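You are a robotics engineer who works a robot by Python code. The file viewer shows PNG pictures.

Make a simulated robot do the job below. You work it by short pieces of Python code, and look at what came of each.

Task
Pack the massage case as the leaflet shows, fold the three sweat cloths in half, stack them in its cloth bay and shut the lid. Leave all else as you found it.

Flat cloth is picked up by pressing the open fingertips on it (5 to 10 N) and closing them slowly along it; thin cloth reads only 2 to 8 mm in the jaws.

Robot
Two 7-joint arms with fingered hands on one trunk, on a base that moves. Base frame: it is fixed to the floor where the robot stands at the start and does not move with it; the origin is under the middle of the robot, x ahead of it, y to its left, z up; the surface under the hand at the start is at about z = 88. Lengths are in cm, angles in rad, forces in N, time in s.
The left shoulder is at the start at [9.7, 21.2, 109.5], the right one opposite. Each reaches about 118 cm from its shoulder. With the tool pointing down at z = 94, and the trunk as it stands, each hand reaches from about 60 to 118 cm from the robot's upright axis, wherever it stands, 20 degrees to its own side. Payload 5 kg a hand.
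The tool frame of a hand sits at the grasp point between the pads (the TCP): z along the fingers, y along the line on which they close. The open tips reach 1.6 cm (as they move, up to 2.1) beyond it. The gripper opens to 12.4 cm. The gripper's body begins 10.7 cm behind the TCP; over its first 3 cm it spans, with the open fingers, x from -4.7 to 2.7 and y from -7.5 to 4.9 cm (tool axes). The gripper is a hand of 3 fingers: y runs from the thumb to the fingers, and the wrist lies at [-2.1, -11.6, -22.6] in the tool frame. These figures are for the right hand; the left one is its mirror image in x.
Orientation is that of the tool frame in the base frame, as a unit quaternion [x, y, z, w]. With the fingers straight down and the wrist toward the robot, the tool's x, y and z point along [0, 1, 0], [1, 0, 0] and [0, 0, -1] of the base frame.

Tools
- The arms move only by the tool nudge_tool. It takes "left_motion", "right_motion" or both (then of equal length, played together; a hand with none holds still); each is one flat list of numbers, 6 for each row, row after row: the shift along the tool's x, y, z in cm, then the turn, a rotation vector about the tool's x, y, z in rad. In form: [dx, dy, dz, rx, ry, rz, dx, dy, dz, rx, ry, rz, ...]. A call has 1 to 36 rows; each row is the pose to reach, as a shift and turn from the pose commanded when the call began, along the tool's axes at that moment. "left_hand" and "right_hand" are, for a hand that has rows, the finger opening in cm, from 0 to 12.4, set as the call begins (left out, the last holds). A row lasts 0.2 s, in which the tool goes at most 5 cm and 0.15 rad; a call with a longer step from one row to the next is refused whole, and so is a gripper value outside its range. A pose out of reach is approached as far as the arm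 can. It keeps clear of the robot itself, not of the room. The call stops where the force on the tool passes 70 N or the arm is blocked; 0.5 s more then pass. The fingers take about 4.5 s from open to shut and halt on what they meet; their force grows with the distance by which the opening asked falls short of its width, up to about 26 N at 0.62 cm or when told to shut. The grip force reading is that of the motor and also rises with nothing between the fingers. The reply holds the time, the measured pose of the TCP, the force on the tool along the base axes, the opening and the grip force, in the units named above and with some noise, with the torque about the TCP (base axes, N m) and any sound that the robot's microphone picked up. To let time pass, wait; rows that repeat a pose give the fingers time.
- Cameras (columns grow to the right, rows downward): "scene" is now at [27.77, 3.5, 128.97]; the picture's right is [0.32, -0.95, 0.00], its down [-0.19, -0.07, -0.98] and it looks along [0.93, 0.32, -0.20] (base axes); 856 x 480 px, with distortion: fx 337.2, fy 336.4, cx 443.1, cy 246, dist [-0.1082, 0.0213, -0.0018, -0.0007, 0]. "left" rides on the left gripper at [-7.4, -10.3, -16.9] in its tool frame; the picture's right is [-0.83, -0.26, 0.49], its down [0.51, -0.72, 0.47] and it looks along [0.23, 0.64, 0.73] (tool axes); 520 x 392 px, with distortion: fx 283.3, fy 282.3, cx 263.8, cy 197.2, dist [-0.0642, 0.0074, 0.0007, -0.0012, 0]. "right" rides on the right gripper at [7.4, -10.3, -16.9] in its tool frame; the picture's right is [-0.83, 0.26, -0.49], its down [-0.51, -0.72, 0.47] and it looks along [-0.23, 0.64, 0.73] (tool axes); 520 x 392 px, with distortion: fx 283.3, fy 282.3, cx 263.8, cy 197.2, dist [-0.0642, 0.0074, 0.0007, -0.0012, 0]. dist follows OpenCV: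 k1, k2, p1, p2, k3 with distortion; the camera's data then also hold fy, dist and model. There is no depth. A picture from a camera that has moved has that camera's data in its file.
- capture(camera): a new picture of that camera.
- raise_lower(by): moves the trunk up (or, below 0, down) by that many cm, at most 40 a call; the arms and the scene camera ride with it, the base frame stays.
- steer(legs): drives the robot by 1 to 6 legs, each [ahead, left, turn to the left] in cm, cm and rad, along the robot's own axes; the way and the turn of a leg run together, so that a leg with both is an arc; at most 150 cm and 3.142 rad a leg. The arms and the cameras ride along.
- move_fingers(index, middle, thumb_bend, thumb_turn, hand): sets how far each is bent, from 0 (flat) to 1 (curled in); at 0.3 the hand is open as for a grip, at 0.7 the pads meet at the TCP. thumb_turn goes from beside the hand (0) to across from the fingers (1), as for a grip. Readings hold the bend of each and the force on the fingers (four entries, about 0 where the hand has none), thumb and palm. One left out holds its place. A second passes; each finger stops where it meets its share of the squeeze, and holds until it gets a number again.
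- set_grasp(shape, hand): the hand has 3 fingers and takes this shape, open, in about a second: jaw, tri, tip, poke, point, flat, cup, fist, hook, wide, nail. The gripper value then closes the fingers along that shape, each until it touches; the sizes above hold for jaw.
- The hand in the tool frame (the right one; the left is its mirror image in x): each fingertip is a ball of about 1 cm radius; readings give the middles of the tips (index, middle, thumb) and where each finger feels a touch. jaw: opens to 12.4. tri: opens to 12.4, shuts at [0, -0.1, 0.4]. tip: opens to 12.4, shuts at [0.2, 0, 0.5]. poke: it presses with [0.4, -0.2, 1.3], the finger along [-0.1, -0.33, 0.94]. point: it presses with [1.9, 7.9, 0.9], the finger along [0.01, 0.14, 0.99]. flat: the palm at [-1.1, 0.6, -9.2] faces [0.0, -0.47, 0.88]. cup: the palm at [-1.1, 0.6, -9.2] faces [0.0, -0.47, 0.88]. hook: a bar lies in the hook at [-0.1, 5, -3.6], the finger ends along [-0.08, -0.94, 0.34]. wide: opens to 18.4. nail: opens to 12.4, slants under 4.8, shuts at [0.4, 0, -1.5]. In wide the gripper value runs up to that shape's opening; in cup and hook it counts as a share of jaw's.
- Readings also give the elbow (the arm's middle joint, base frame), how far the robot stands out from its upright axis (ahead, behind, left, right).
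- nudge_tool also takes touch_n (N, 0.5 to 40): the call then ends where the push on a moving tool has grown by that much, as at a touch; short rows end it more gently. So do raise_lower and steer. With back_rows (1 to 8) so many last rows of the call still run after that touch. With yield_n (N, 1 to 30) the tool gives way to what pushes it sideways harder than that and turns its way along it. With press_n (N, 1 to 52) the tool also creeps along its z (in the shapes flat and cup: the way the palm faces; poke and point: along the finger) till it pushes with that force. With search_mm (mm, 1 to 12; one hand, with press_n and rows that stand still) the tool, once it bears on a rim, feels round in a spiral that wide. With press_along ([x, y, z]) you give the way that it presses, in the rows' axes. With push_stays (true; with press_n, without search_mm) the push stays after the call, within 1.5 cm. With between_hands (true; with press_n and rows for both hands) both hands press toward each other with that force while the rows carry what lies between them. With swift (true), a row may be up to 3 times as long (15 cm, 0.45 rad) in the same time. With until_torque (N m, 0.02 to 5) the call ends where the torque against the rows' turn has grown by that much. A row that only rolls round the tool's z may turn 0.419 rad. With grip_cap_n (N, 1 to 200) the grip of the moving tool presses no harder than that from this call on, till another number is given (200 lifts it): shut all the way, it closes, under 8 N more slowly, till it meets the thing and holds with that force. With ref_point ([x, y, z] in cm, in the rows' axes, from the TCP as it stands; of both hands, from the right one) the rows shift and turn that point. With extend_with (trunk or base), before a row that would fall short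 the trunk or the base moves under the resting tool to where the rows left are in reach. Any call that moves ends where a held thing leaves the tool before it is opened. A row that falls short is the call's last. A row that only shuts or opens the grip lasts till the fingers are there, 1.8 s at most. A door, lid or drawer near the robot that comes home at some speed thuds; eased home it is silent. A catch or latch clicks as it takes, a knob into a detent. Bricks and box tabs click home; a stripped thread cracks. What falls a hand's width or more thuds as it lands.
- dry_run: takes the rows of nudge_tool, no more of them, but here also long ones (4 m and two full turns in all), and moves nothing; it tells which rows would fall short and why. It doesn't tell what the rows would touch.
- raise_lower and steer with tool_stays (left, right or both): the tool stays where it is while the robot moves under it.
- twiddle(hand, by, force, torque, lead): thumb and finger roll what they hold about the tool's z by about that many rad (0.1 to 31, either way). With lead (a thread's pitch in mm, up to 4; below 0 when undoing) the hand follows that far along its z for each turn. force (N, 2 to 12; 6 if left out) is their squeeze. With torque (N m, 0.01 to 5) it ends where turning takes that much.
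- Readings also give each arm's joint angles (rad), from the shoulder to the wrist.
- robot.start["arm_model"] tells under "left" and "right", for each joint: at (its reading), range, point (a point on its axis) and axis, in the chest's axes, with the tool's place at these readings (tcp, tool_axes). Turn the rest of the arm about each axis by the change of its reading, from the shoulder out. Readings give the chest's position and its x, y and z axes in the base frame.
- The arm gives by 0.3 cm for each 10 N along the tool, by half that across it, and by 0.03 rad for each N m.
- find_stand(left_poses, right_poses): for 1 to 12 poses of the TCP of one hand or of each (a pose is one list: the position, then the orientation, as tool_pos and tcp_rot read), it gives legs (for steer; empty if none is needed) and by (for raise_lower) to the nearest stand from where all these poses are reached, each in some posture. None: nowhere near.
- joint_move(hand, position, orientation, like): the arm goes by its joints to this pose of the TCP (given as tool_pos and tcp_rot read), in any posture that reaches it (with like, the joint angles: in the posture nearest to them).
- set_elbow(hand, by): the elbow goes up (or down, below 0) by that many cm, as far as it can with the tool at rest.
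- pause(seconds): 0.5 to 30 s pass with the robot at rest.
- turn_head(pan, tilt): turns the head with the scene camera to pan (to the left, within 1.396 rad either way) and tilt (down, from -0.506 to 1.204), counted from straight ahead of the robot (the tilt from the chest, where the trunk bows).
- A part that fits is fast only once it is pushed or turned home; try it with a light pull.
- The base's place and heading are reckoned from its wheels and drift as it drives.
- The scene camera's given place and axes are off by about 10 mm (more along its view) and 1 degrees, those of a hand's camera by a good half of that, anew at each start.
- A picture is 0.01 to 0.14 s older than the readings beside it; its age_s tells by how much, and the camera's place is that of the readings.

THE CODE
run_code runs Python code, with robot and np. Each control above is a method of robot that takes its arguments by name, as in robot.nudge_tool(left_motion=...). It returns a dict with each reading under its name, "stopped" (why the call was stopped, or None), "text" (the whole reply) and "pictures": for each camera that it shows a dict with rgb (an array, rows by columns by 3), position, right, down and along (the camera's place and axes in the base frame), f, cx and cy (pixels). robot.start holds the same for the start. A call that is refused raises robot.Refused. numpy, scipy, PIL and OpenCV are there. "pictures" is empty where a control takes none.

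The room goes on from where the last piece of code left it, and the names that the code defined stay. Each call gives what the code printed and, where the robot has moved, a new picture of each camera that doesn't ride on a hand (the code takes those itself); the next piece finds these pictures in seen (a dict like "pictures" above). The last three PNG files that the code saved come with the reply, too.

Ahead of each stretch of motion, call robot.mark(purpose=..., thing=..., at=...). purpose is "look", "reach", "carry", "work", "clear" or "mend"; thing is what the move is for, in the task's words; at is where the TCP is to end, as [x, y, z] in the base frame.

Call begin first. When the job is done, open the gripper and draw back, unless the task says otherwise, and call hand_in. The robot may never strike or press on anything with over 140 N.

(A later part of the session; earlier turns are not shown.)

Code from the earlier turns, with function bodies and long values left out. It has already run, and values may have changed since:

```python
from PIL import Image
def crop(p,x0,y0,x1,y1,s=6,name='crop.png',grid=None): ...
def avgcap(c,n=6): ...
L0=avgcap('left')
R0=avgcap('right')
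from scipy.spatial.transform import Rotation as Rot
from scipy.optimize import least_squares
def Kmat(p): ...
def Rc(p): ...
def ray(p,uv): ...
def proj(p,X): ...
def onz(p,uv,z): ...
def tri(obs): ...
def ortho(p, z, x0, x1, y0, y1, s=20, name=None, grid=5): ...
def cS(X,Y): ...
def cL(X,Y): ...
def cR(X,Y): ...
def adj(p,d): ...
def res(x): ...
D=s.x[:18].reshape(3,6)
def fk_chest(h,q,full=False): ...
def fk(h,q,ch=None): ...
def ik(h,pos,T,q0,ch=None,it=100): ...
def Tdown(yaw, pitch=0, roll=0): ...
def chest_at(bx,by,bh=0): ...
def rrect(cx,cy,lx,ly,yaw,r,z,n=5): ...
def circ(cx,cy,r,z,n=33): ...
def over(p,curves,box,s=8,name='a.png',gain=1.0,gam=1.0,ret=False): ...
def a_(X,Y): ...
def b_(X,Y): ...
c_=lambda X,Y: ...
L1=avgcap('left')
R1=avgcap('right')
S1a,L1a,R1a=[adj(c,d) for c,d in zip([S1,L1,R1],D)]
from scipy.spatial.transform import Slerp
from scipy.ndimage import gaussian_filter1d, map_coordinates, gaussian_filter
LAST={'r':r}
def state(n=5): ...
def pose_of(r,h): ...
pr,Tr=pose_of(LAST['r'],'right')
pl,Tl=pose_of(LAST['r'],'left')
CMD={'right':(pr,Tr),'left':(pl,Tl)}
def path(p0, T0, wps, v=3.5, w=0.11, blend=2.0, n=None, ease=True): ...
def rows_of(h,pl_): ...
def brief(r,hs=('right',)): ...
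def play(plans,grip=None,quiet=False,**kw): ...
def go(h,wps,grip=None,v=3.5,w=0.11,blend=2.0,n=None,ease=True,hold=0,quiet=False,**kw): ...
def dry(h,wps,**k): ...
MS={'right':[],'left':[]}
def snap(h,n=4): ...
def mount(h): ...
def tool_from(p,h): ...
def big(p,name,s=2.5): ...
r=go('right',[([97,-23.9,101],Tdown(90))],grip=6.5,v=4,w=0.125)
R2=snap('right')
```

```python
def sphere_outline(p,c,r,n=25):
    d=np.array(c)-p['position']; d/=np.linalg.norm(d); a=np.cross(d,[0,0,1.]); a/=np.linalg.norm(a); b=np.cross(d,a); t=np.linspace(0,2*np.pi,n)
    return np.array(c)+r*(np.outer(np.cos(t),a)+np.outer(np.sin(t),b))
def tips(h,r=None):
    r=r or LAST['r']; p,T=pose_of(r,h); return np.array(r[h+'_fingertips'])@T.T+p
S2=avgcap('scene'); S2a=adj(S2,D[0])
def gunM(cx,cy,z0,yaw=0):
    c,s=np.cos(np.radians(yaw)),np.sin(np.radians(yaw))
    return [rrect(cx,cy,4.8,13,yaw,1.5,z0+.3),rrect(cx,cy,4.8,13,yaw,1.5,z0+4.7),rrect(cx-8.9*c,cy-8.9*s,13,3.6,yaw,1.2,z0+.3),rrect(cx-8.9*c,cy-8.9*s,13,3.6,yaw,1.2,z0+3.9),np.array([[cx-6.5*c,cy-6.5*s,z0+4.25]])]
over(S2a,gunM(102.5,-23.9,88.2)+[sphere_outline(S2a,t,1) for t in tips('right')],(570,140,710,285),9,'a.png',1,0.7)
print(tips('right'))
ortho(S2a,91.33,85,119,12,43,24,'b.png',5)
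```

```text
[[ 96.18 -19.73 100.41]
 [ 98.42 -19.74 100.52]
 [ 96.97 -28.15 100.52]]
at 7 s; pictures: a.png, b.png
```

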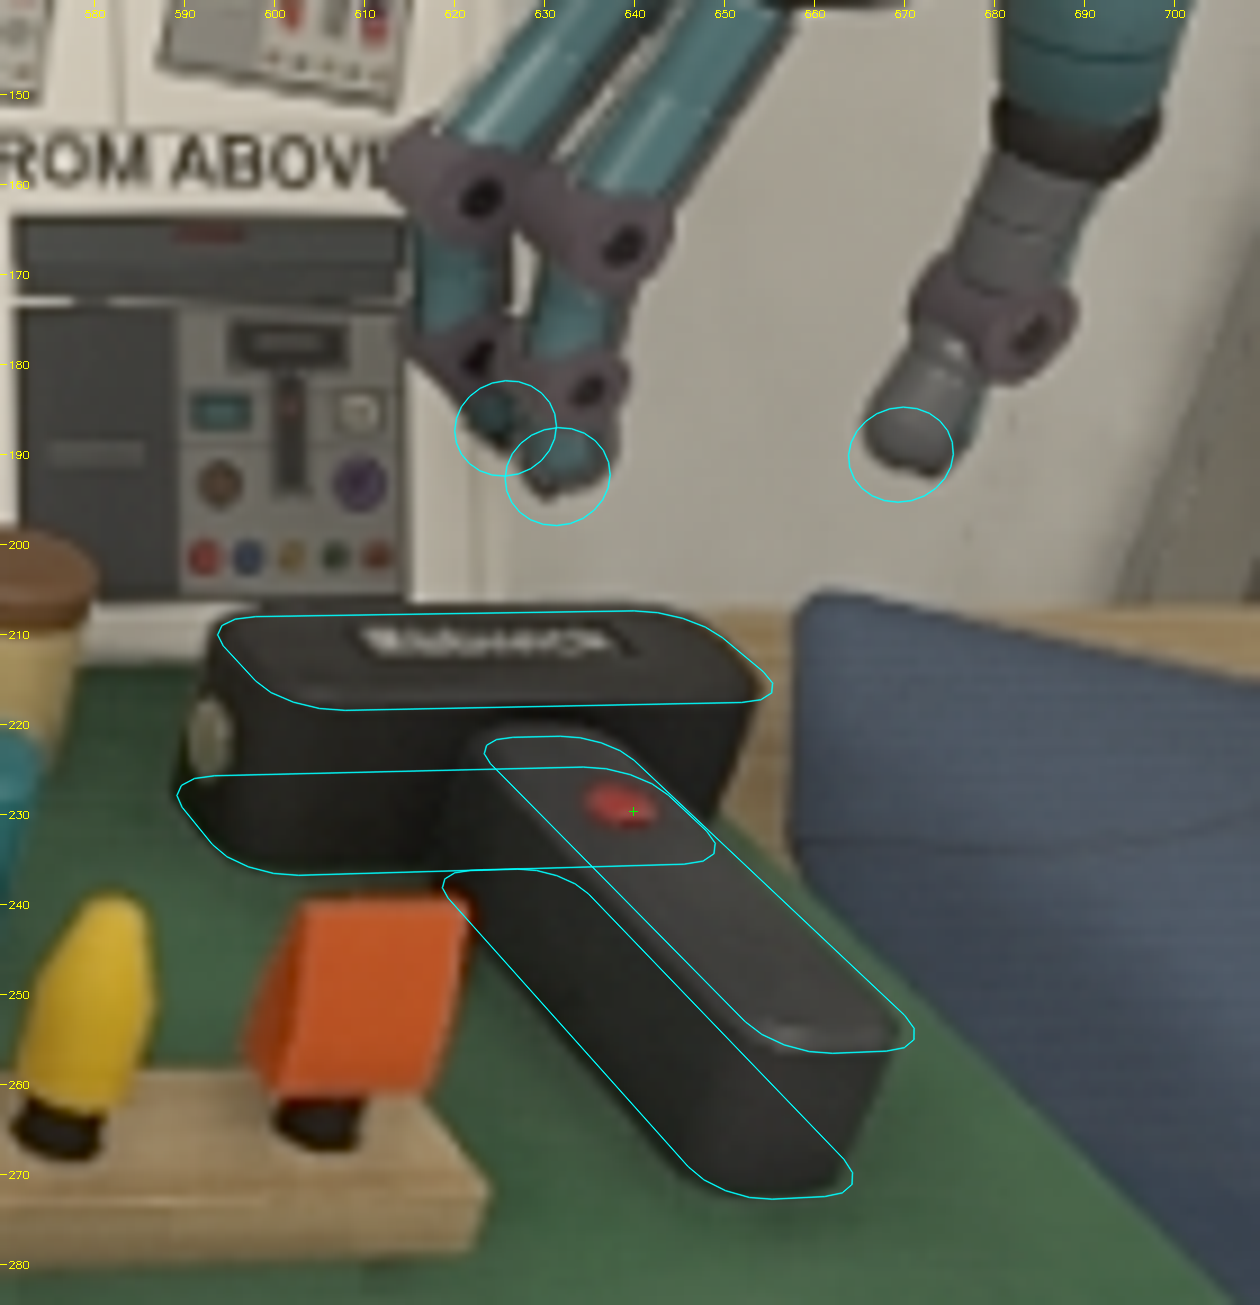

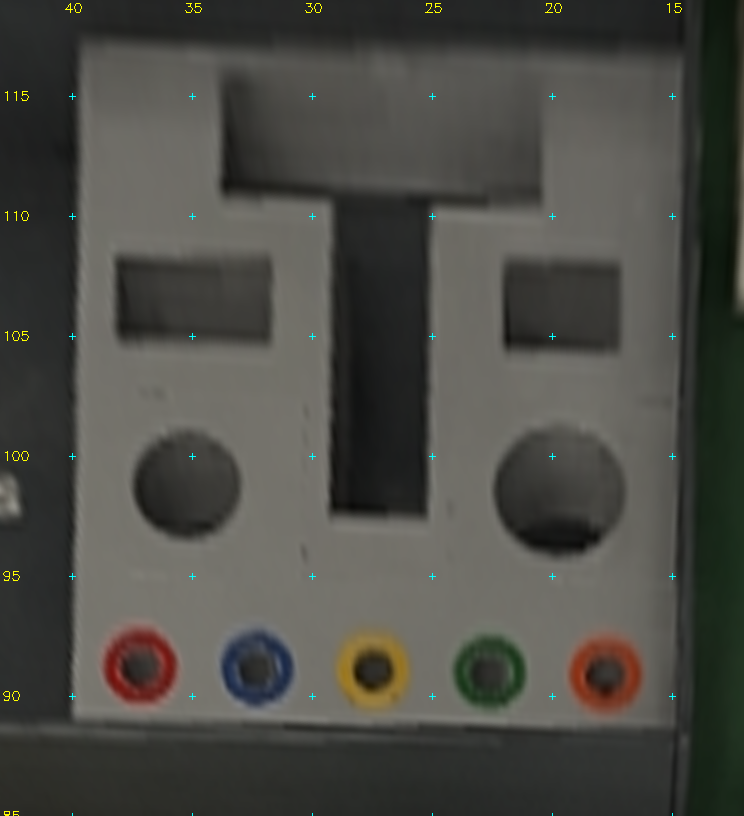

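```python
r=go('right',[([97.2,-23.85,91.6],Tdown(90))],v=3)
def shut(h,g=0,rows=1,**kw):
    return play({h:[CMD[h]]*rows},grip=g,**kw)
r=shut('right',0,rows=2)
S3=avgcap('scene'); S3a=adj(S3,D[0])
over(S3a,gunM(102.5,-23.9,88.2)+[sphere_outline(S3a,t,1) for t in tips('right')],(570,170,710,285),9,'a.png',1,0.7)
```

```text
right t 8.9 pos [ 97.21 -23.95  91.65] yaw 90.1 z [ 0. -0. -1.] F [-0.2, -0.2, -0.1] M [0.05, -0.03, -0.03] gap 6.49 grip 0.0 ff [0.1, 0.0, 0.0, 0.0, 0.2, 0.1] 
   tips [[0.76, 4.21, 0.59], [-1.48, 4.2, 0.48], [-0.01, -4.21, 0.5]] q [2.012, 0.89, -1.112, 1.101, 1.958, -1.66, -1.312]
   ["right joints allow a turn about the tool's z of: [4.363, -1.571]"]
right t 10.9 pos [ 97.22 -23.88  91.6 ] yaw 90.1 z [ 0. -0. -1.] F [-0.6, 1.0, -0.2] M [0.1, 0.02, 0.04] gap 3.22 grip 26.2 ff [15.9, 9.3, 0.0, 0.0, 23.9, 0.1] 
   tips [[0.9, 2.72, 0.52], [-1.55, 2.59, 0.47], [0.04, -2.6, 0.28]] q [2.012, 0.89, -1.112, 1.101, 1.958, -1.658, -1.312]
   ["right joints allow a turn about the tool's z of: [4.363, -1.571]", 'right_touch: [[0.92, 1.97, 0.58], [-1.54, 1.99, 0.52], [-0.05, -1.88, 0.31]]']
at 11 s; pictures: scene, a.png
```

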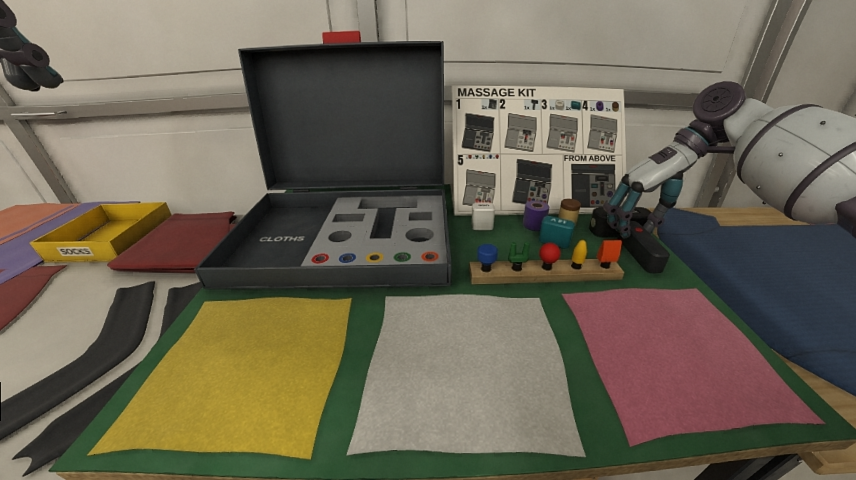

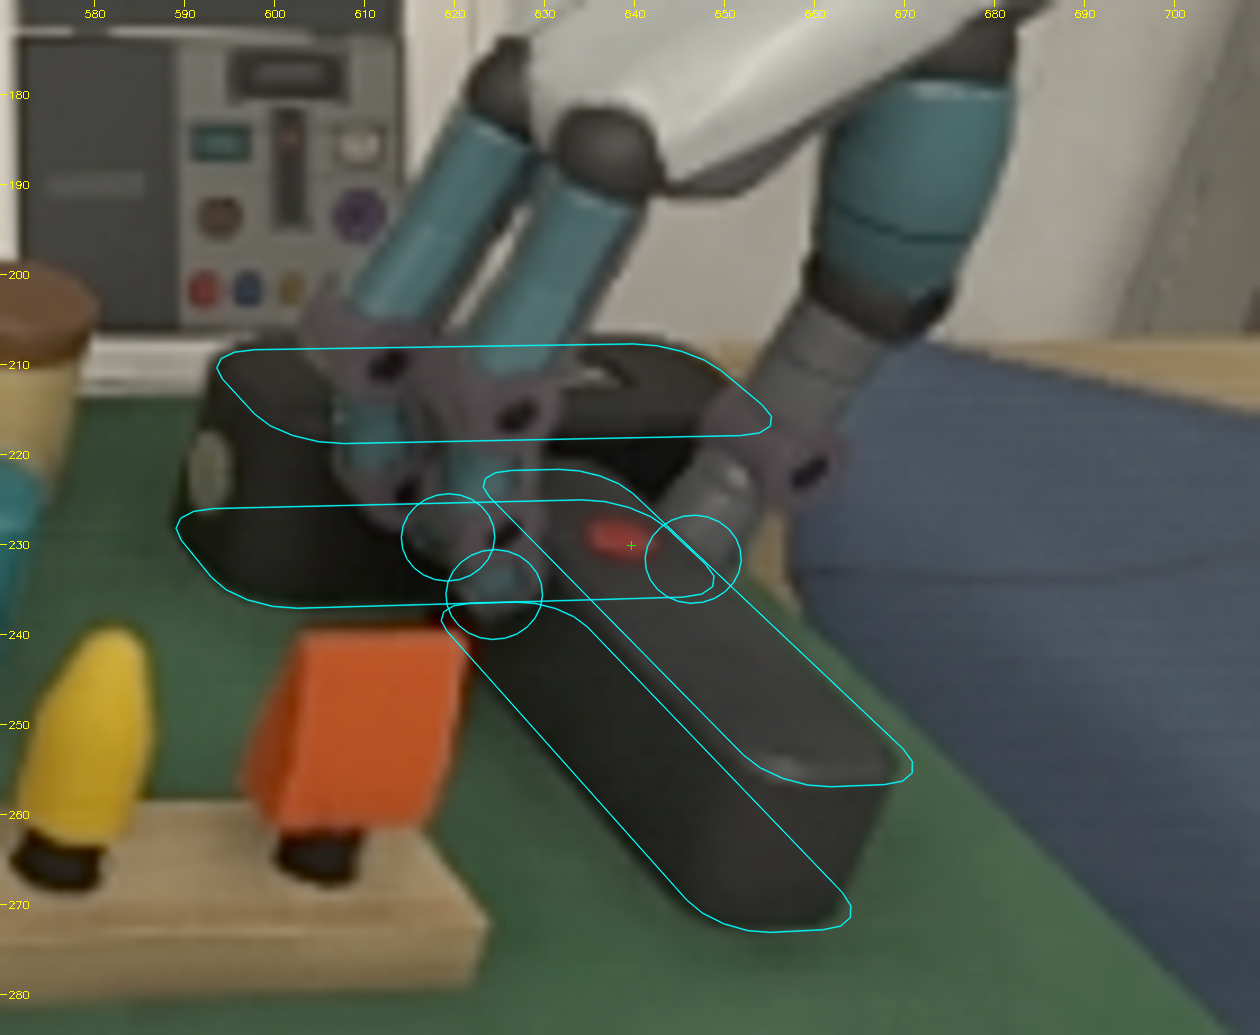

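```python
robot.mark(purpose='carry',thing='massage gun',at=[107.5,27.05,92.8])
wp=[([97.2,-23.85,101],Tdown(90)),([107.4,27.05,101.5],Tdown(89.6)),([107.4,27.05,96.3],None)]
dry('right',wp,v=3.5,blend=2.0)
r=go('right',wp,v=3.5,blend=2.0)
R3=snap('right'); L3=snap('left'); S4=avgcap('scene')
big(R3,'a.png',2.5); big(L3,'b.png',2.5)
```

```text
22 every row is in reach
right fingertips at the last pose, as now bent (base frame): [[106.7, 29.7, 96.0], [109.2, 29.7, 96.0], [107.6, 24.4, 96.2]]
right t 16.5 pos [107.6   27.03  96.47] yaw 89.2 z [-0.01  0.   -1.  ] F [-0.2, -0.1, -6.8] M [0.09, 0.12, -0.01] gap 3.06 grip 25.9 ff [15.8, 8.0, 0.0, 0.1, 23.8, 0.1] 
   tips [[0.81, 2.61, 0.49], [-1.59, 2.66, 0.58], [0.04, -2.6, 0.28]] q [2.182, 0.11, -1.211, 0.728, 1.822, -1.424, -0.949]
   ["right joints allow a turn about the tool's z of: [2.967, -0.175]", 'right_touch: [[0.78, 1.97, 0.46], [-1.51, 1.86, 0.5], [-0.02, -1.93, 0.32]]']
at 17 s; pictures: scene, a.png, b.png
```

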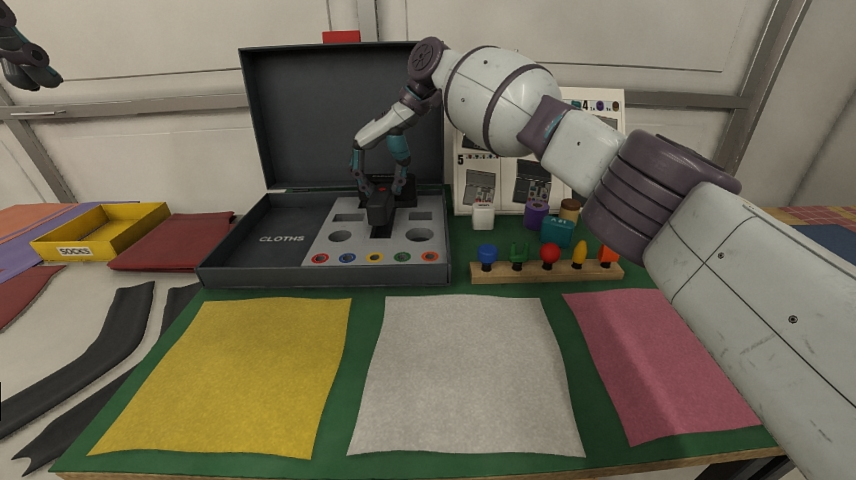

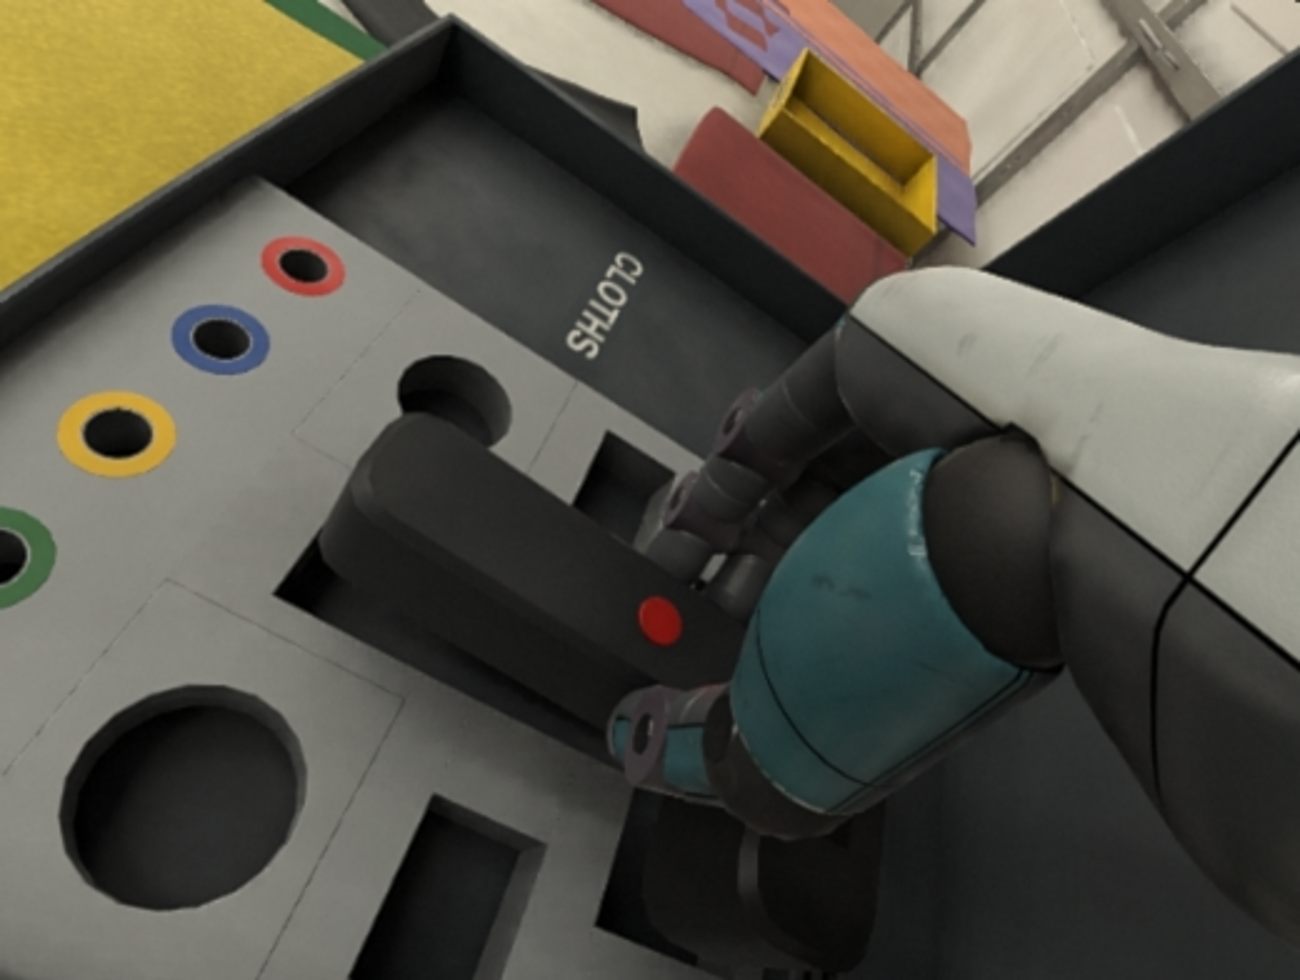

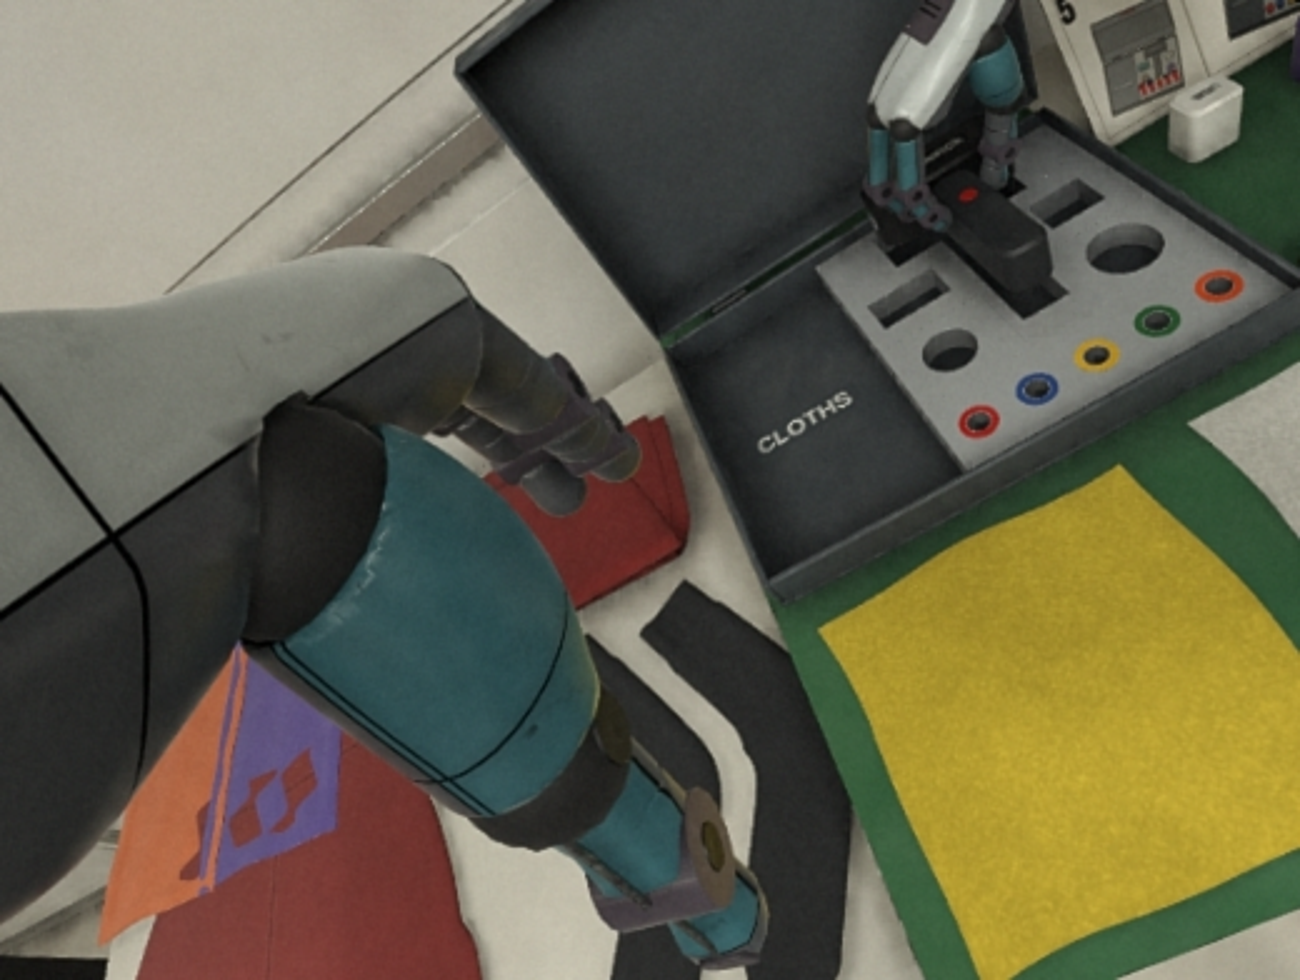

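```python
ZF=91.33
FP=dict(v_r=9.7,v_b=4.85,v_g=-4.85,v_o=-9.7,rr=1.5,gv=-0.15,gu0=6.45,gu1=19.5,gu2=24.7,ghw=2.02,gHw=6.68,cu=15.2,cv=-7.75,clu=1.9,clv=2.42,bu=15.35,bv=7.6,blu=1.85,blv=3.25,tu=7.6,tv=-7.7,tr=2.72,ju=7.7,jv=7.85,jr=2.22,fv=12.5)
CASE=np.array([90.75,27.43,ZF,-0.6])
def c2w(P_,C=None):
    C=CASE if C is None else C; a=np.radians(C[3]); P_=np.atleast_2d(P_)
    o=np.c_[C[0]+np.cos(a)*P_[:,0]-np.sin(a)*P_[:,1],C[1]+np.sin(a)*P_[:,0]+np.cos(a)*P_[:,1],C[2]+(P_[:,2] if P_.shape[1]>2 else 0*P_[:,0])]
    return o
def foam_samples(f):
    P_=[];N=[];K=[]
    def seg(a,b,n,m,k=0):
        a=np.array(a);b=np.array(b)
        for t in np.linspace(0.12,0.88,m): P_.append(a+(b-a)*t);N.append(n);K.append(k)
    def cir(u,v,r,m,k):
        for t in np.arange(m)*2*np.pi/m: P_.append([u+r*np.cos(t),v+r*np.sin(t)]);N.append([np.cos(t),np.sin(t)]);K.append(k)
    for v in [f['v_r'],f['v_b'],0,f['v_g'],f['v_o']]: cir(0,v,f['rr'],16,1)
    cir(f['tu'],f['tv'],f['tr'],20,0); cir(f['ju'],f['jv'],f['jr'],20,0)
    for u,v,a,b in [(f['cu'],f['cv'],f['clu'],f['clv']),(f['bu'],f['bv'],f['blu'],f['blv'])]:
        seg([u-a,v-b],[u-a,v+b],[-1,0],6);seg([u+a,v-b],[u+a,v+b],[1,0],6);seg([u-a,v-b],[u+a,v-b],[0,-1],5);seg([u-a,v+b],[u+a,v+b],[0,1],5)
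    g=f['gv']
    seg([f['gu0'],g-f['ghw']],[f['gu0'],g+f['ghw']],[-1,0],5)
    for s in (1,-1):
        seg([f['gu0'],g+s*f['ghw']],[f['gu1'],g+s*f['ghw']],[0,s],12); seg([f['gu1'],g+s*f['ghw']],[f['gu1'],g+s*f['gHw']],[-1,0],5); seg([f['gu1'],g+s*f['gHw']],[f['gu2'],g+s*f['gHw']],[0,s],5)
    seg([-1,f['fv']],[26,f['fv']],[0,-1],20)
    return np.array(P_),np.array(N,float),np.array(K)
def foam_curves(f=None,C=None):
    f=f or FP; cs=[circ(0,v,r,0) for v in [f['v_r'],f['v_b'],0,f['v_g'],f['v_o']] for r in (f['rr'],0.85)]+[circ(f['tu'],f['tv'],f['tr'],0),circ(f['ju'],f['jv'],f['jr'],0),rrect(f['cu'],f['cv'],2*f['clu'],2*f['clv'],0,.01,0),rrect(f['bu'],f['bv'],2*f['blu'],2*f['blv'],0,.01,0)]
    g=f['gv'];h=f['ghw'];H=f['gHw'];a,b,c=f['gu0'],f['gu1'],f['gu2']
    pl=np.array([[a,g-h,0],[b,g-h,0],[b,g-H,0],[c,g-H,0],[c,g+H,0],[b,g+H,0],[b,g+h,0],[a,g+h,0],[a,g-h,0]])
    cs.append(np.concatenate([np.linspace(pl[i],pl[i+1],6) for i in range(8)]))
    return [c2w(c,C) for c in cs]
def find_edges(p,Pw,Nw,rng=3.0,need_grey=True):
    # N points to the bright grey foam side
    img=gaussian_filter(p['rgb'].astype(float),(0.5,0.5,0)); H,W=img.shape[:2]
    uv=proj(p,Pw); tang=np.cross(Nw,[0,0,1.]); t2=proj(p,Pw+0.05*tang)-uv; n2=proj(p,Pw+0.05*Nw)-uv
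    t2/=np.linalg.norm(t2,axis=1)[:,None]; n=np.c_[t2[:,1],-t2[:,0]]; n*=np.sign((n*n2).sum(1))[:,None]
    ss=np.arange(-rng-2,rng+2.01,0.25); out=[]
    cam=(Pw-p['position'])@Rc(p)
    for i in range(len(Pw)):
        if cam[i,2]<3 or (cam[i,0]**2+cam[i,1]**2)/cam[i,2]**2>3 or not(6<uv[i,0]<W-7 and 6<uv[i,1]<H-7): continue
        xy=uv[i]+np.outer(ss,n[i]); prof=np.array([map_coordinates(img[:,:,c],[xy[:,1],xy[:,0]],order=3,prefilter=False,mode='nearest') for c in range(3)]).T
        g=np.linalg.norm(np.gradient(prof,axis=0),axis=1)*4; g[:8]=0; g[-8:]=0; k=g.argmax()
        if g[k]<7 or k<=8 or k>=len(ss)-9: continue
        o=prof[k+8]; 
        if need_grey and (o.max()-o.min()>0.22*o.mean() or o.mean()<75 or o.min()<prof[k-8].min()+10): continue
        dd=0.5*(g[k-1]-g[k+1])/(g[k-1]-2*g[k]+g[k+1]+1e-9)
        out.append((i,uv[i]+n[i]*(ss[k]+dd*0.25),n[i]))
    if not out: return np.zeros(0,int),np.zeros((0,2)),np.zeros((0,2))
    return np.array([o[0] for o in out]),np.array([o[1] for o in out]),np.array([o[2] for o in out])
def foam_w(f=None,C=None):
    P_,N,K=foam_samples(f or FP); Pw=c2w(P_,C); return Pw,c2w(P_+N,C)-Pw
def fit_cam(p,sp=0.3,sr=0.006,rngs=(7,4,2.5,2),skip=None,verbose=True):
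    Pw,Nw=foam_w(); d=np.zeros(6); sg=np.array([sp]*3+[sr]*3)
    if skip is not None:
        m=~skip(Pw); Pw=Pw[m]; Nw=Nw[m]
    for rg in rngs:
        I,E,n=find_edges(adj(p,d),Pw,Nw,rg)
        def rs(x):
            e=((proj(adj(p,x),Pw[I])-E)*n).sum(1)/0.5; c=max(rg/2.5,0.8)
            return np.r_[np.sign(e)*c*np.sqrt(np.log1p((e/c)**2)),x/sg]
        d=least_squares(rs,d).x
    e=((proj(adj(p,d),Pw[I])-E)*n).sum(1)
    if verbose: print('fit',len(I),'med',np.round(np.median(abs(e)),2),'d',np.round(d[:3],2),np.round(d[3:],4),'dpos',Rc(p)@d[:3])
    return adj(p,d)
vs=[R1a,adj(R3,D[2]),L1a,adj(L3,D[1]),S2a]
vf=[fit_cam(p) for p in vs]
over(vf[1],foam_curves(),(0,0,400,392),3,'a.png',1,0.7)
```

```text
fit 173 med 0.12 d [0.05 0.04 0.11] [ 0. -0.  0.] dpos [ 0.05 -0.08 -0.07]
fit 141 med 0.19 d [-0.34 -0.02  0.07] [ 0.    0.01 -0.  ] dpos [-0.28 -0.03 -0.21]
fit 226 med 0.11 d [0.03 0.15 0.16] [ 0.  0. -0.] dpos [-0.01  0.09 -0.2 ]
fit 199 med 0.13 d [-0.01  0.18  0.19] [ 0.  0. -0.] dpos [-0.01  0.14 -0.21]
fit 224 med 0.11 d [-0.02  0.09 -0.34] [-0.  0. -0.] dpos [-0.33  0.03  0.11]
at 17 s; pictures: a.png
```

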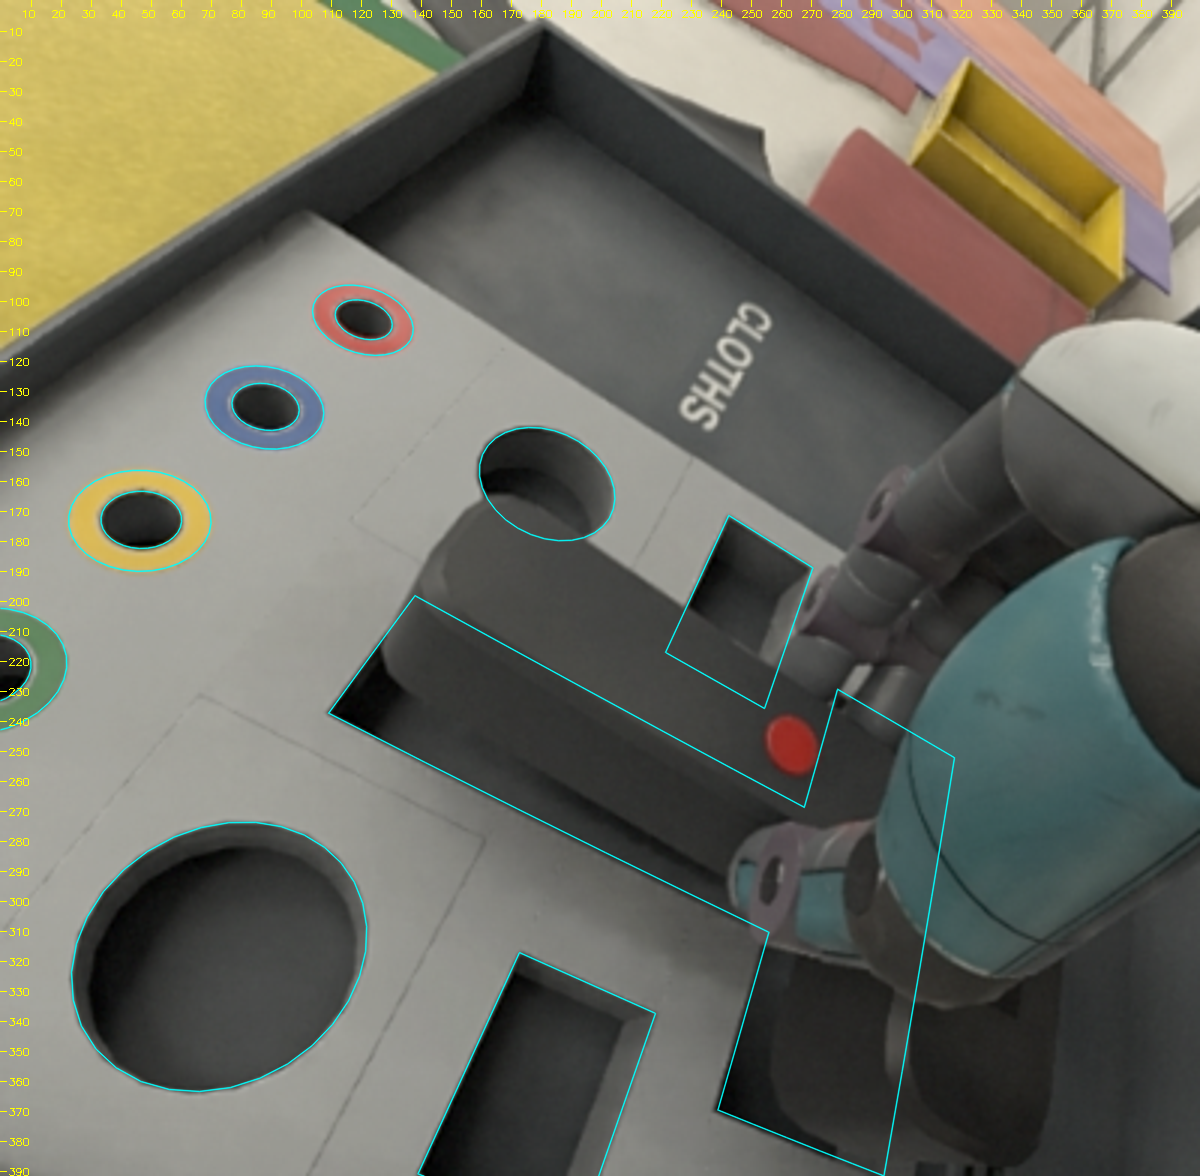

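```python
fk_=list(FP); 
for it in range(2):
    Pw,Nw=foam_w(); ED=[find_edges(p,Pw,Nw,2.5) for p in vf]
    f0=np.array([FP[k] for k in fk_])
    def rs(x):
        f=dict(zip(fk_,f0+x[:len(fk_)])); Pw,_=foam_w(f); o=[x[:len(fk_)]/0.05]
        for j,(p,(I,E,n)) in enumerate(zip(vf,ED)):
            d=x[len(fk_)+6*j:][:6]; e=((proj(adj(p,d),Pw[I])-E)*n).sum(1)/0.3
            o+= [np.sign(e)*np.sqrt(np.log1p(e**2)),d/np.array([.15]*3+[.004]*3)]
        return np.concatenate(o)
    x=least_squares(rs,np.zeros(len(fk_)+6*len(vf))).x
    FP=dict(zip(fk_,f0+x[:len(fk_)])); vf=[adj(p,x[len(fk_)+6*j:][:6]) for j,p in enumerate(vf)]
print({k:round(float(v),2) for k,v in FP.items()})
R3f=vf[1]; L3f=vf[3]; S4f=fit_cam(adj(S4,D[0]))
gc=c2w([(FP['gu1']+FP['gu2'])/2,FP['gv']])[0]; print(gc)
zb=88.2+96.47-91.6
G=gunM(gc[0],gc[1],zb,-0.6)
over(R3f,G,(110,150,380,392),5,'a.png',1.3,0.6)
over(L3f,G,(335,45,445,135),12,'b.png',1.3,0.6)
over(S4f,G,(345,160,430,245),12,'c.png',1.3,0.6)
print(tri([(R3f,(263.3,247.5)),(L3f,(387,77.6))]))
```

```text
{'v_r': 9.69, 'v_b': 4.84, 'v_g': -4.85, 'v_o': -9.71, 'rr': 1.49, 'gv': -0.12, 'gu0': 6.41, 'gu1': 19.48, 'gu2': 24.7, 'ghw': 2.05, 'gHw': 6.68, 'cu': 15.28, 'cv': -7.68, 'clu': 1.94, 'clv': 2.45, 'bu': 15.3, 'bv': 7.65, 'blu': 1.82, 'blv': 3.26, 'tu': 7.62, 'tv': -7.67, 'tr': 2.75, 'ju': 7.63, 'jv': 7.86, 'jr': 2.24, 'fv': 12.54}
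fit 181 med 0.08 d [ 0.13  0.05 -0.35] [-0. -0. -0.] dpos [-0.33 -0.12  0.14]
[112.84  27.08  91.33]
(array([106.79,  27.27,  97.3 ]), [array([ 0., -0.]), array([0., 0.])])
at 17 s; pictures: a.png, b.png, c.png
```

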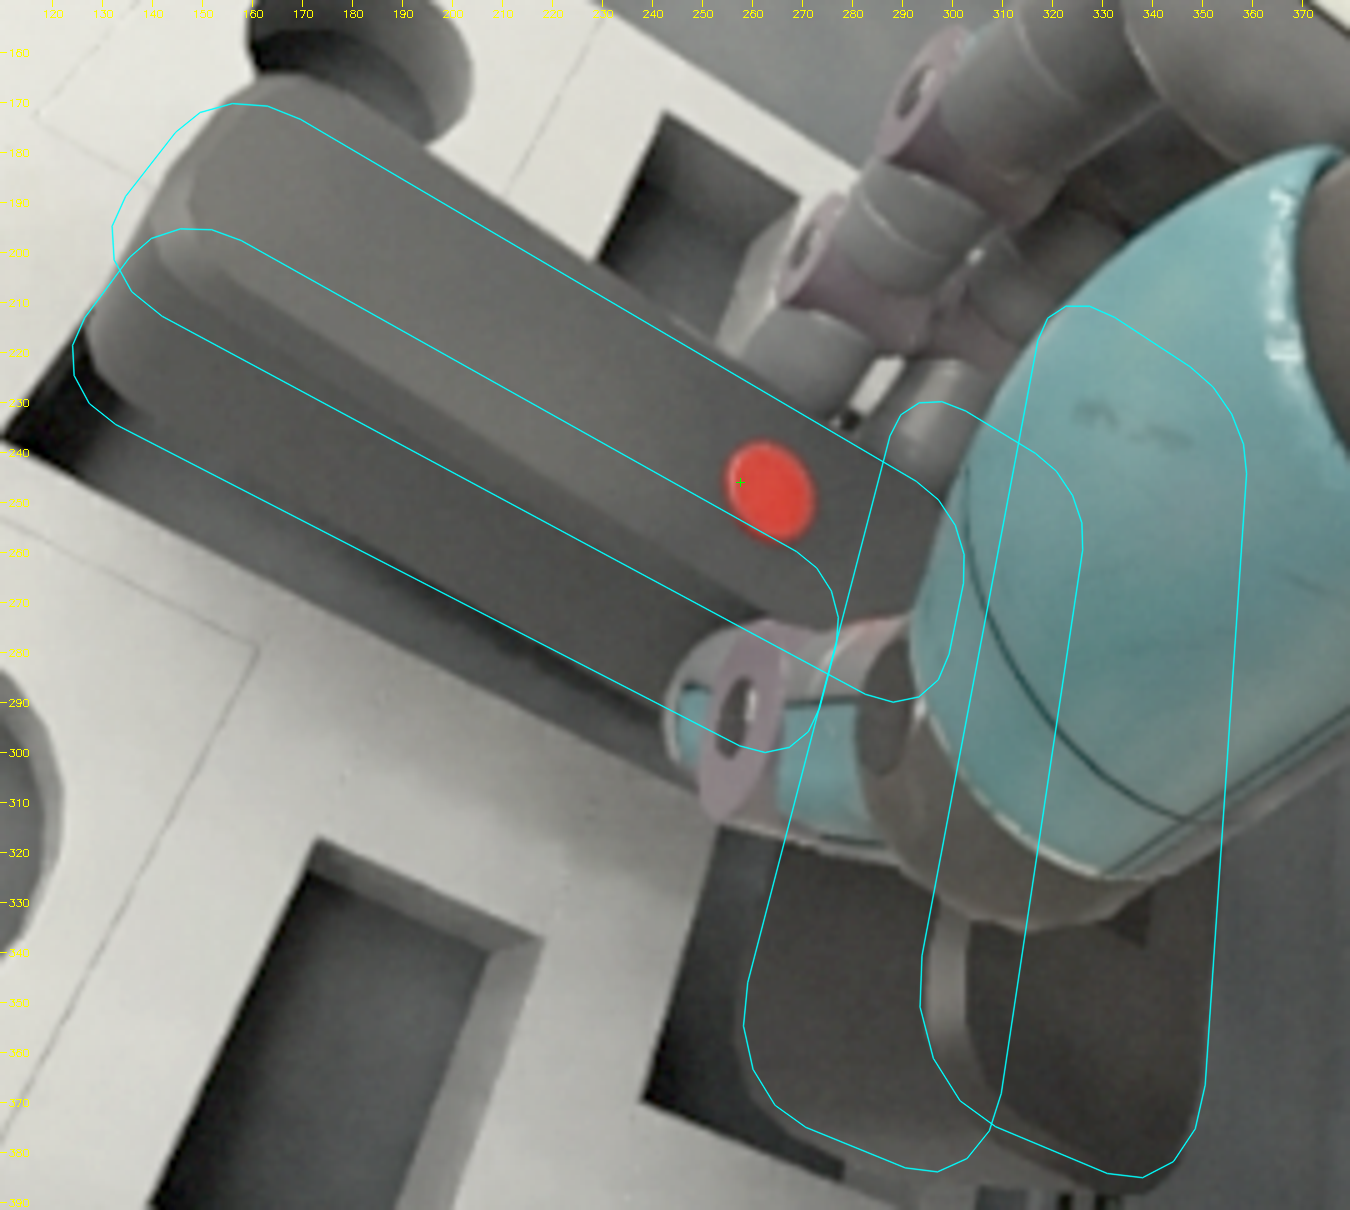

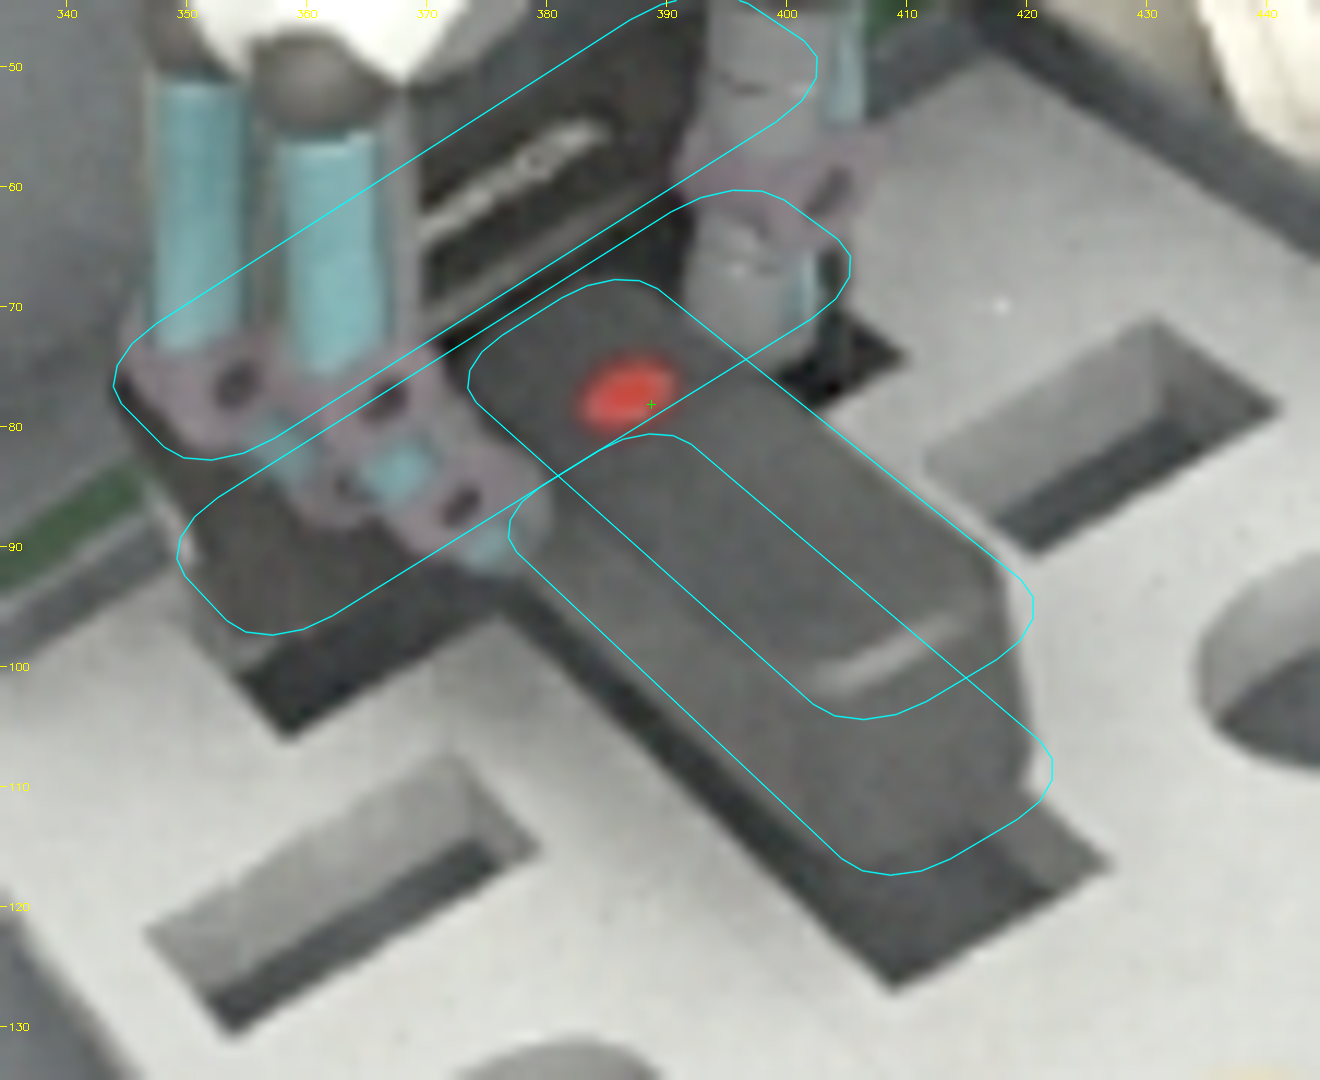

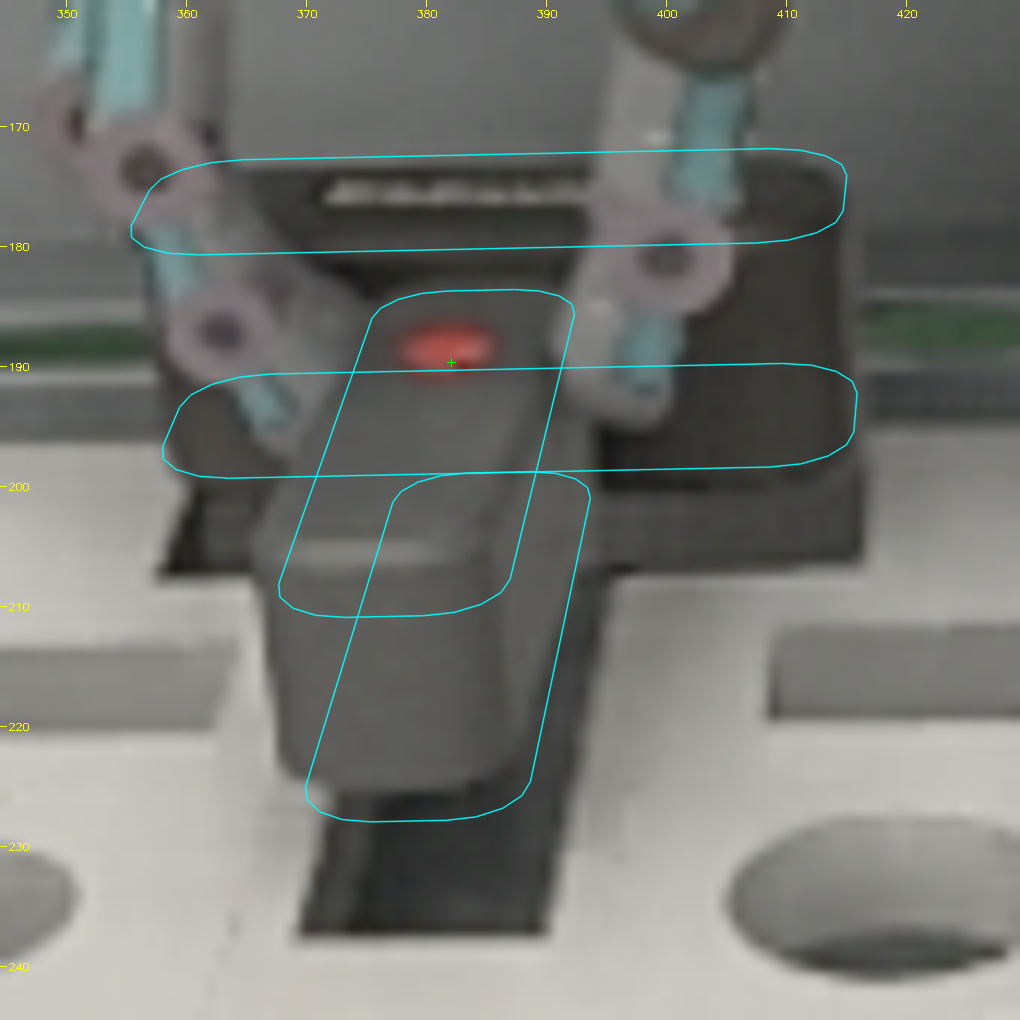

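```python
def xf(curves,c,rv,t):
    R=Rot.from_rotvec(np.radians(rv)).as_matrix(); return [(np.atleast_2d(k)-c)@R.T+c+t for k in curves]
pc=tool_from(R3,'right')[0]; print(pc,CMD['right'][0])
G2=xf(G,pc,[0,2.5,-1.5],np.array([0.3,0.12,0.0]))
over(R3f,G2,(110,150,380,392),5,'a.png',1.3,0.6)
over(L3f,G2,(335,45,445,135),12,'b.png',1.3,0.6)
over(S4f,G2,(345,160,430,245),12,'c.png',1.3,0.6)
```

```text
[107.59  27.04  96.46] [107.4   27.05  96.3 ]
at 17 s; pictures: a.png, b.png, c.png
```

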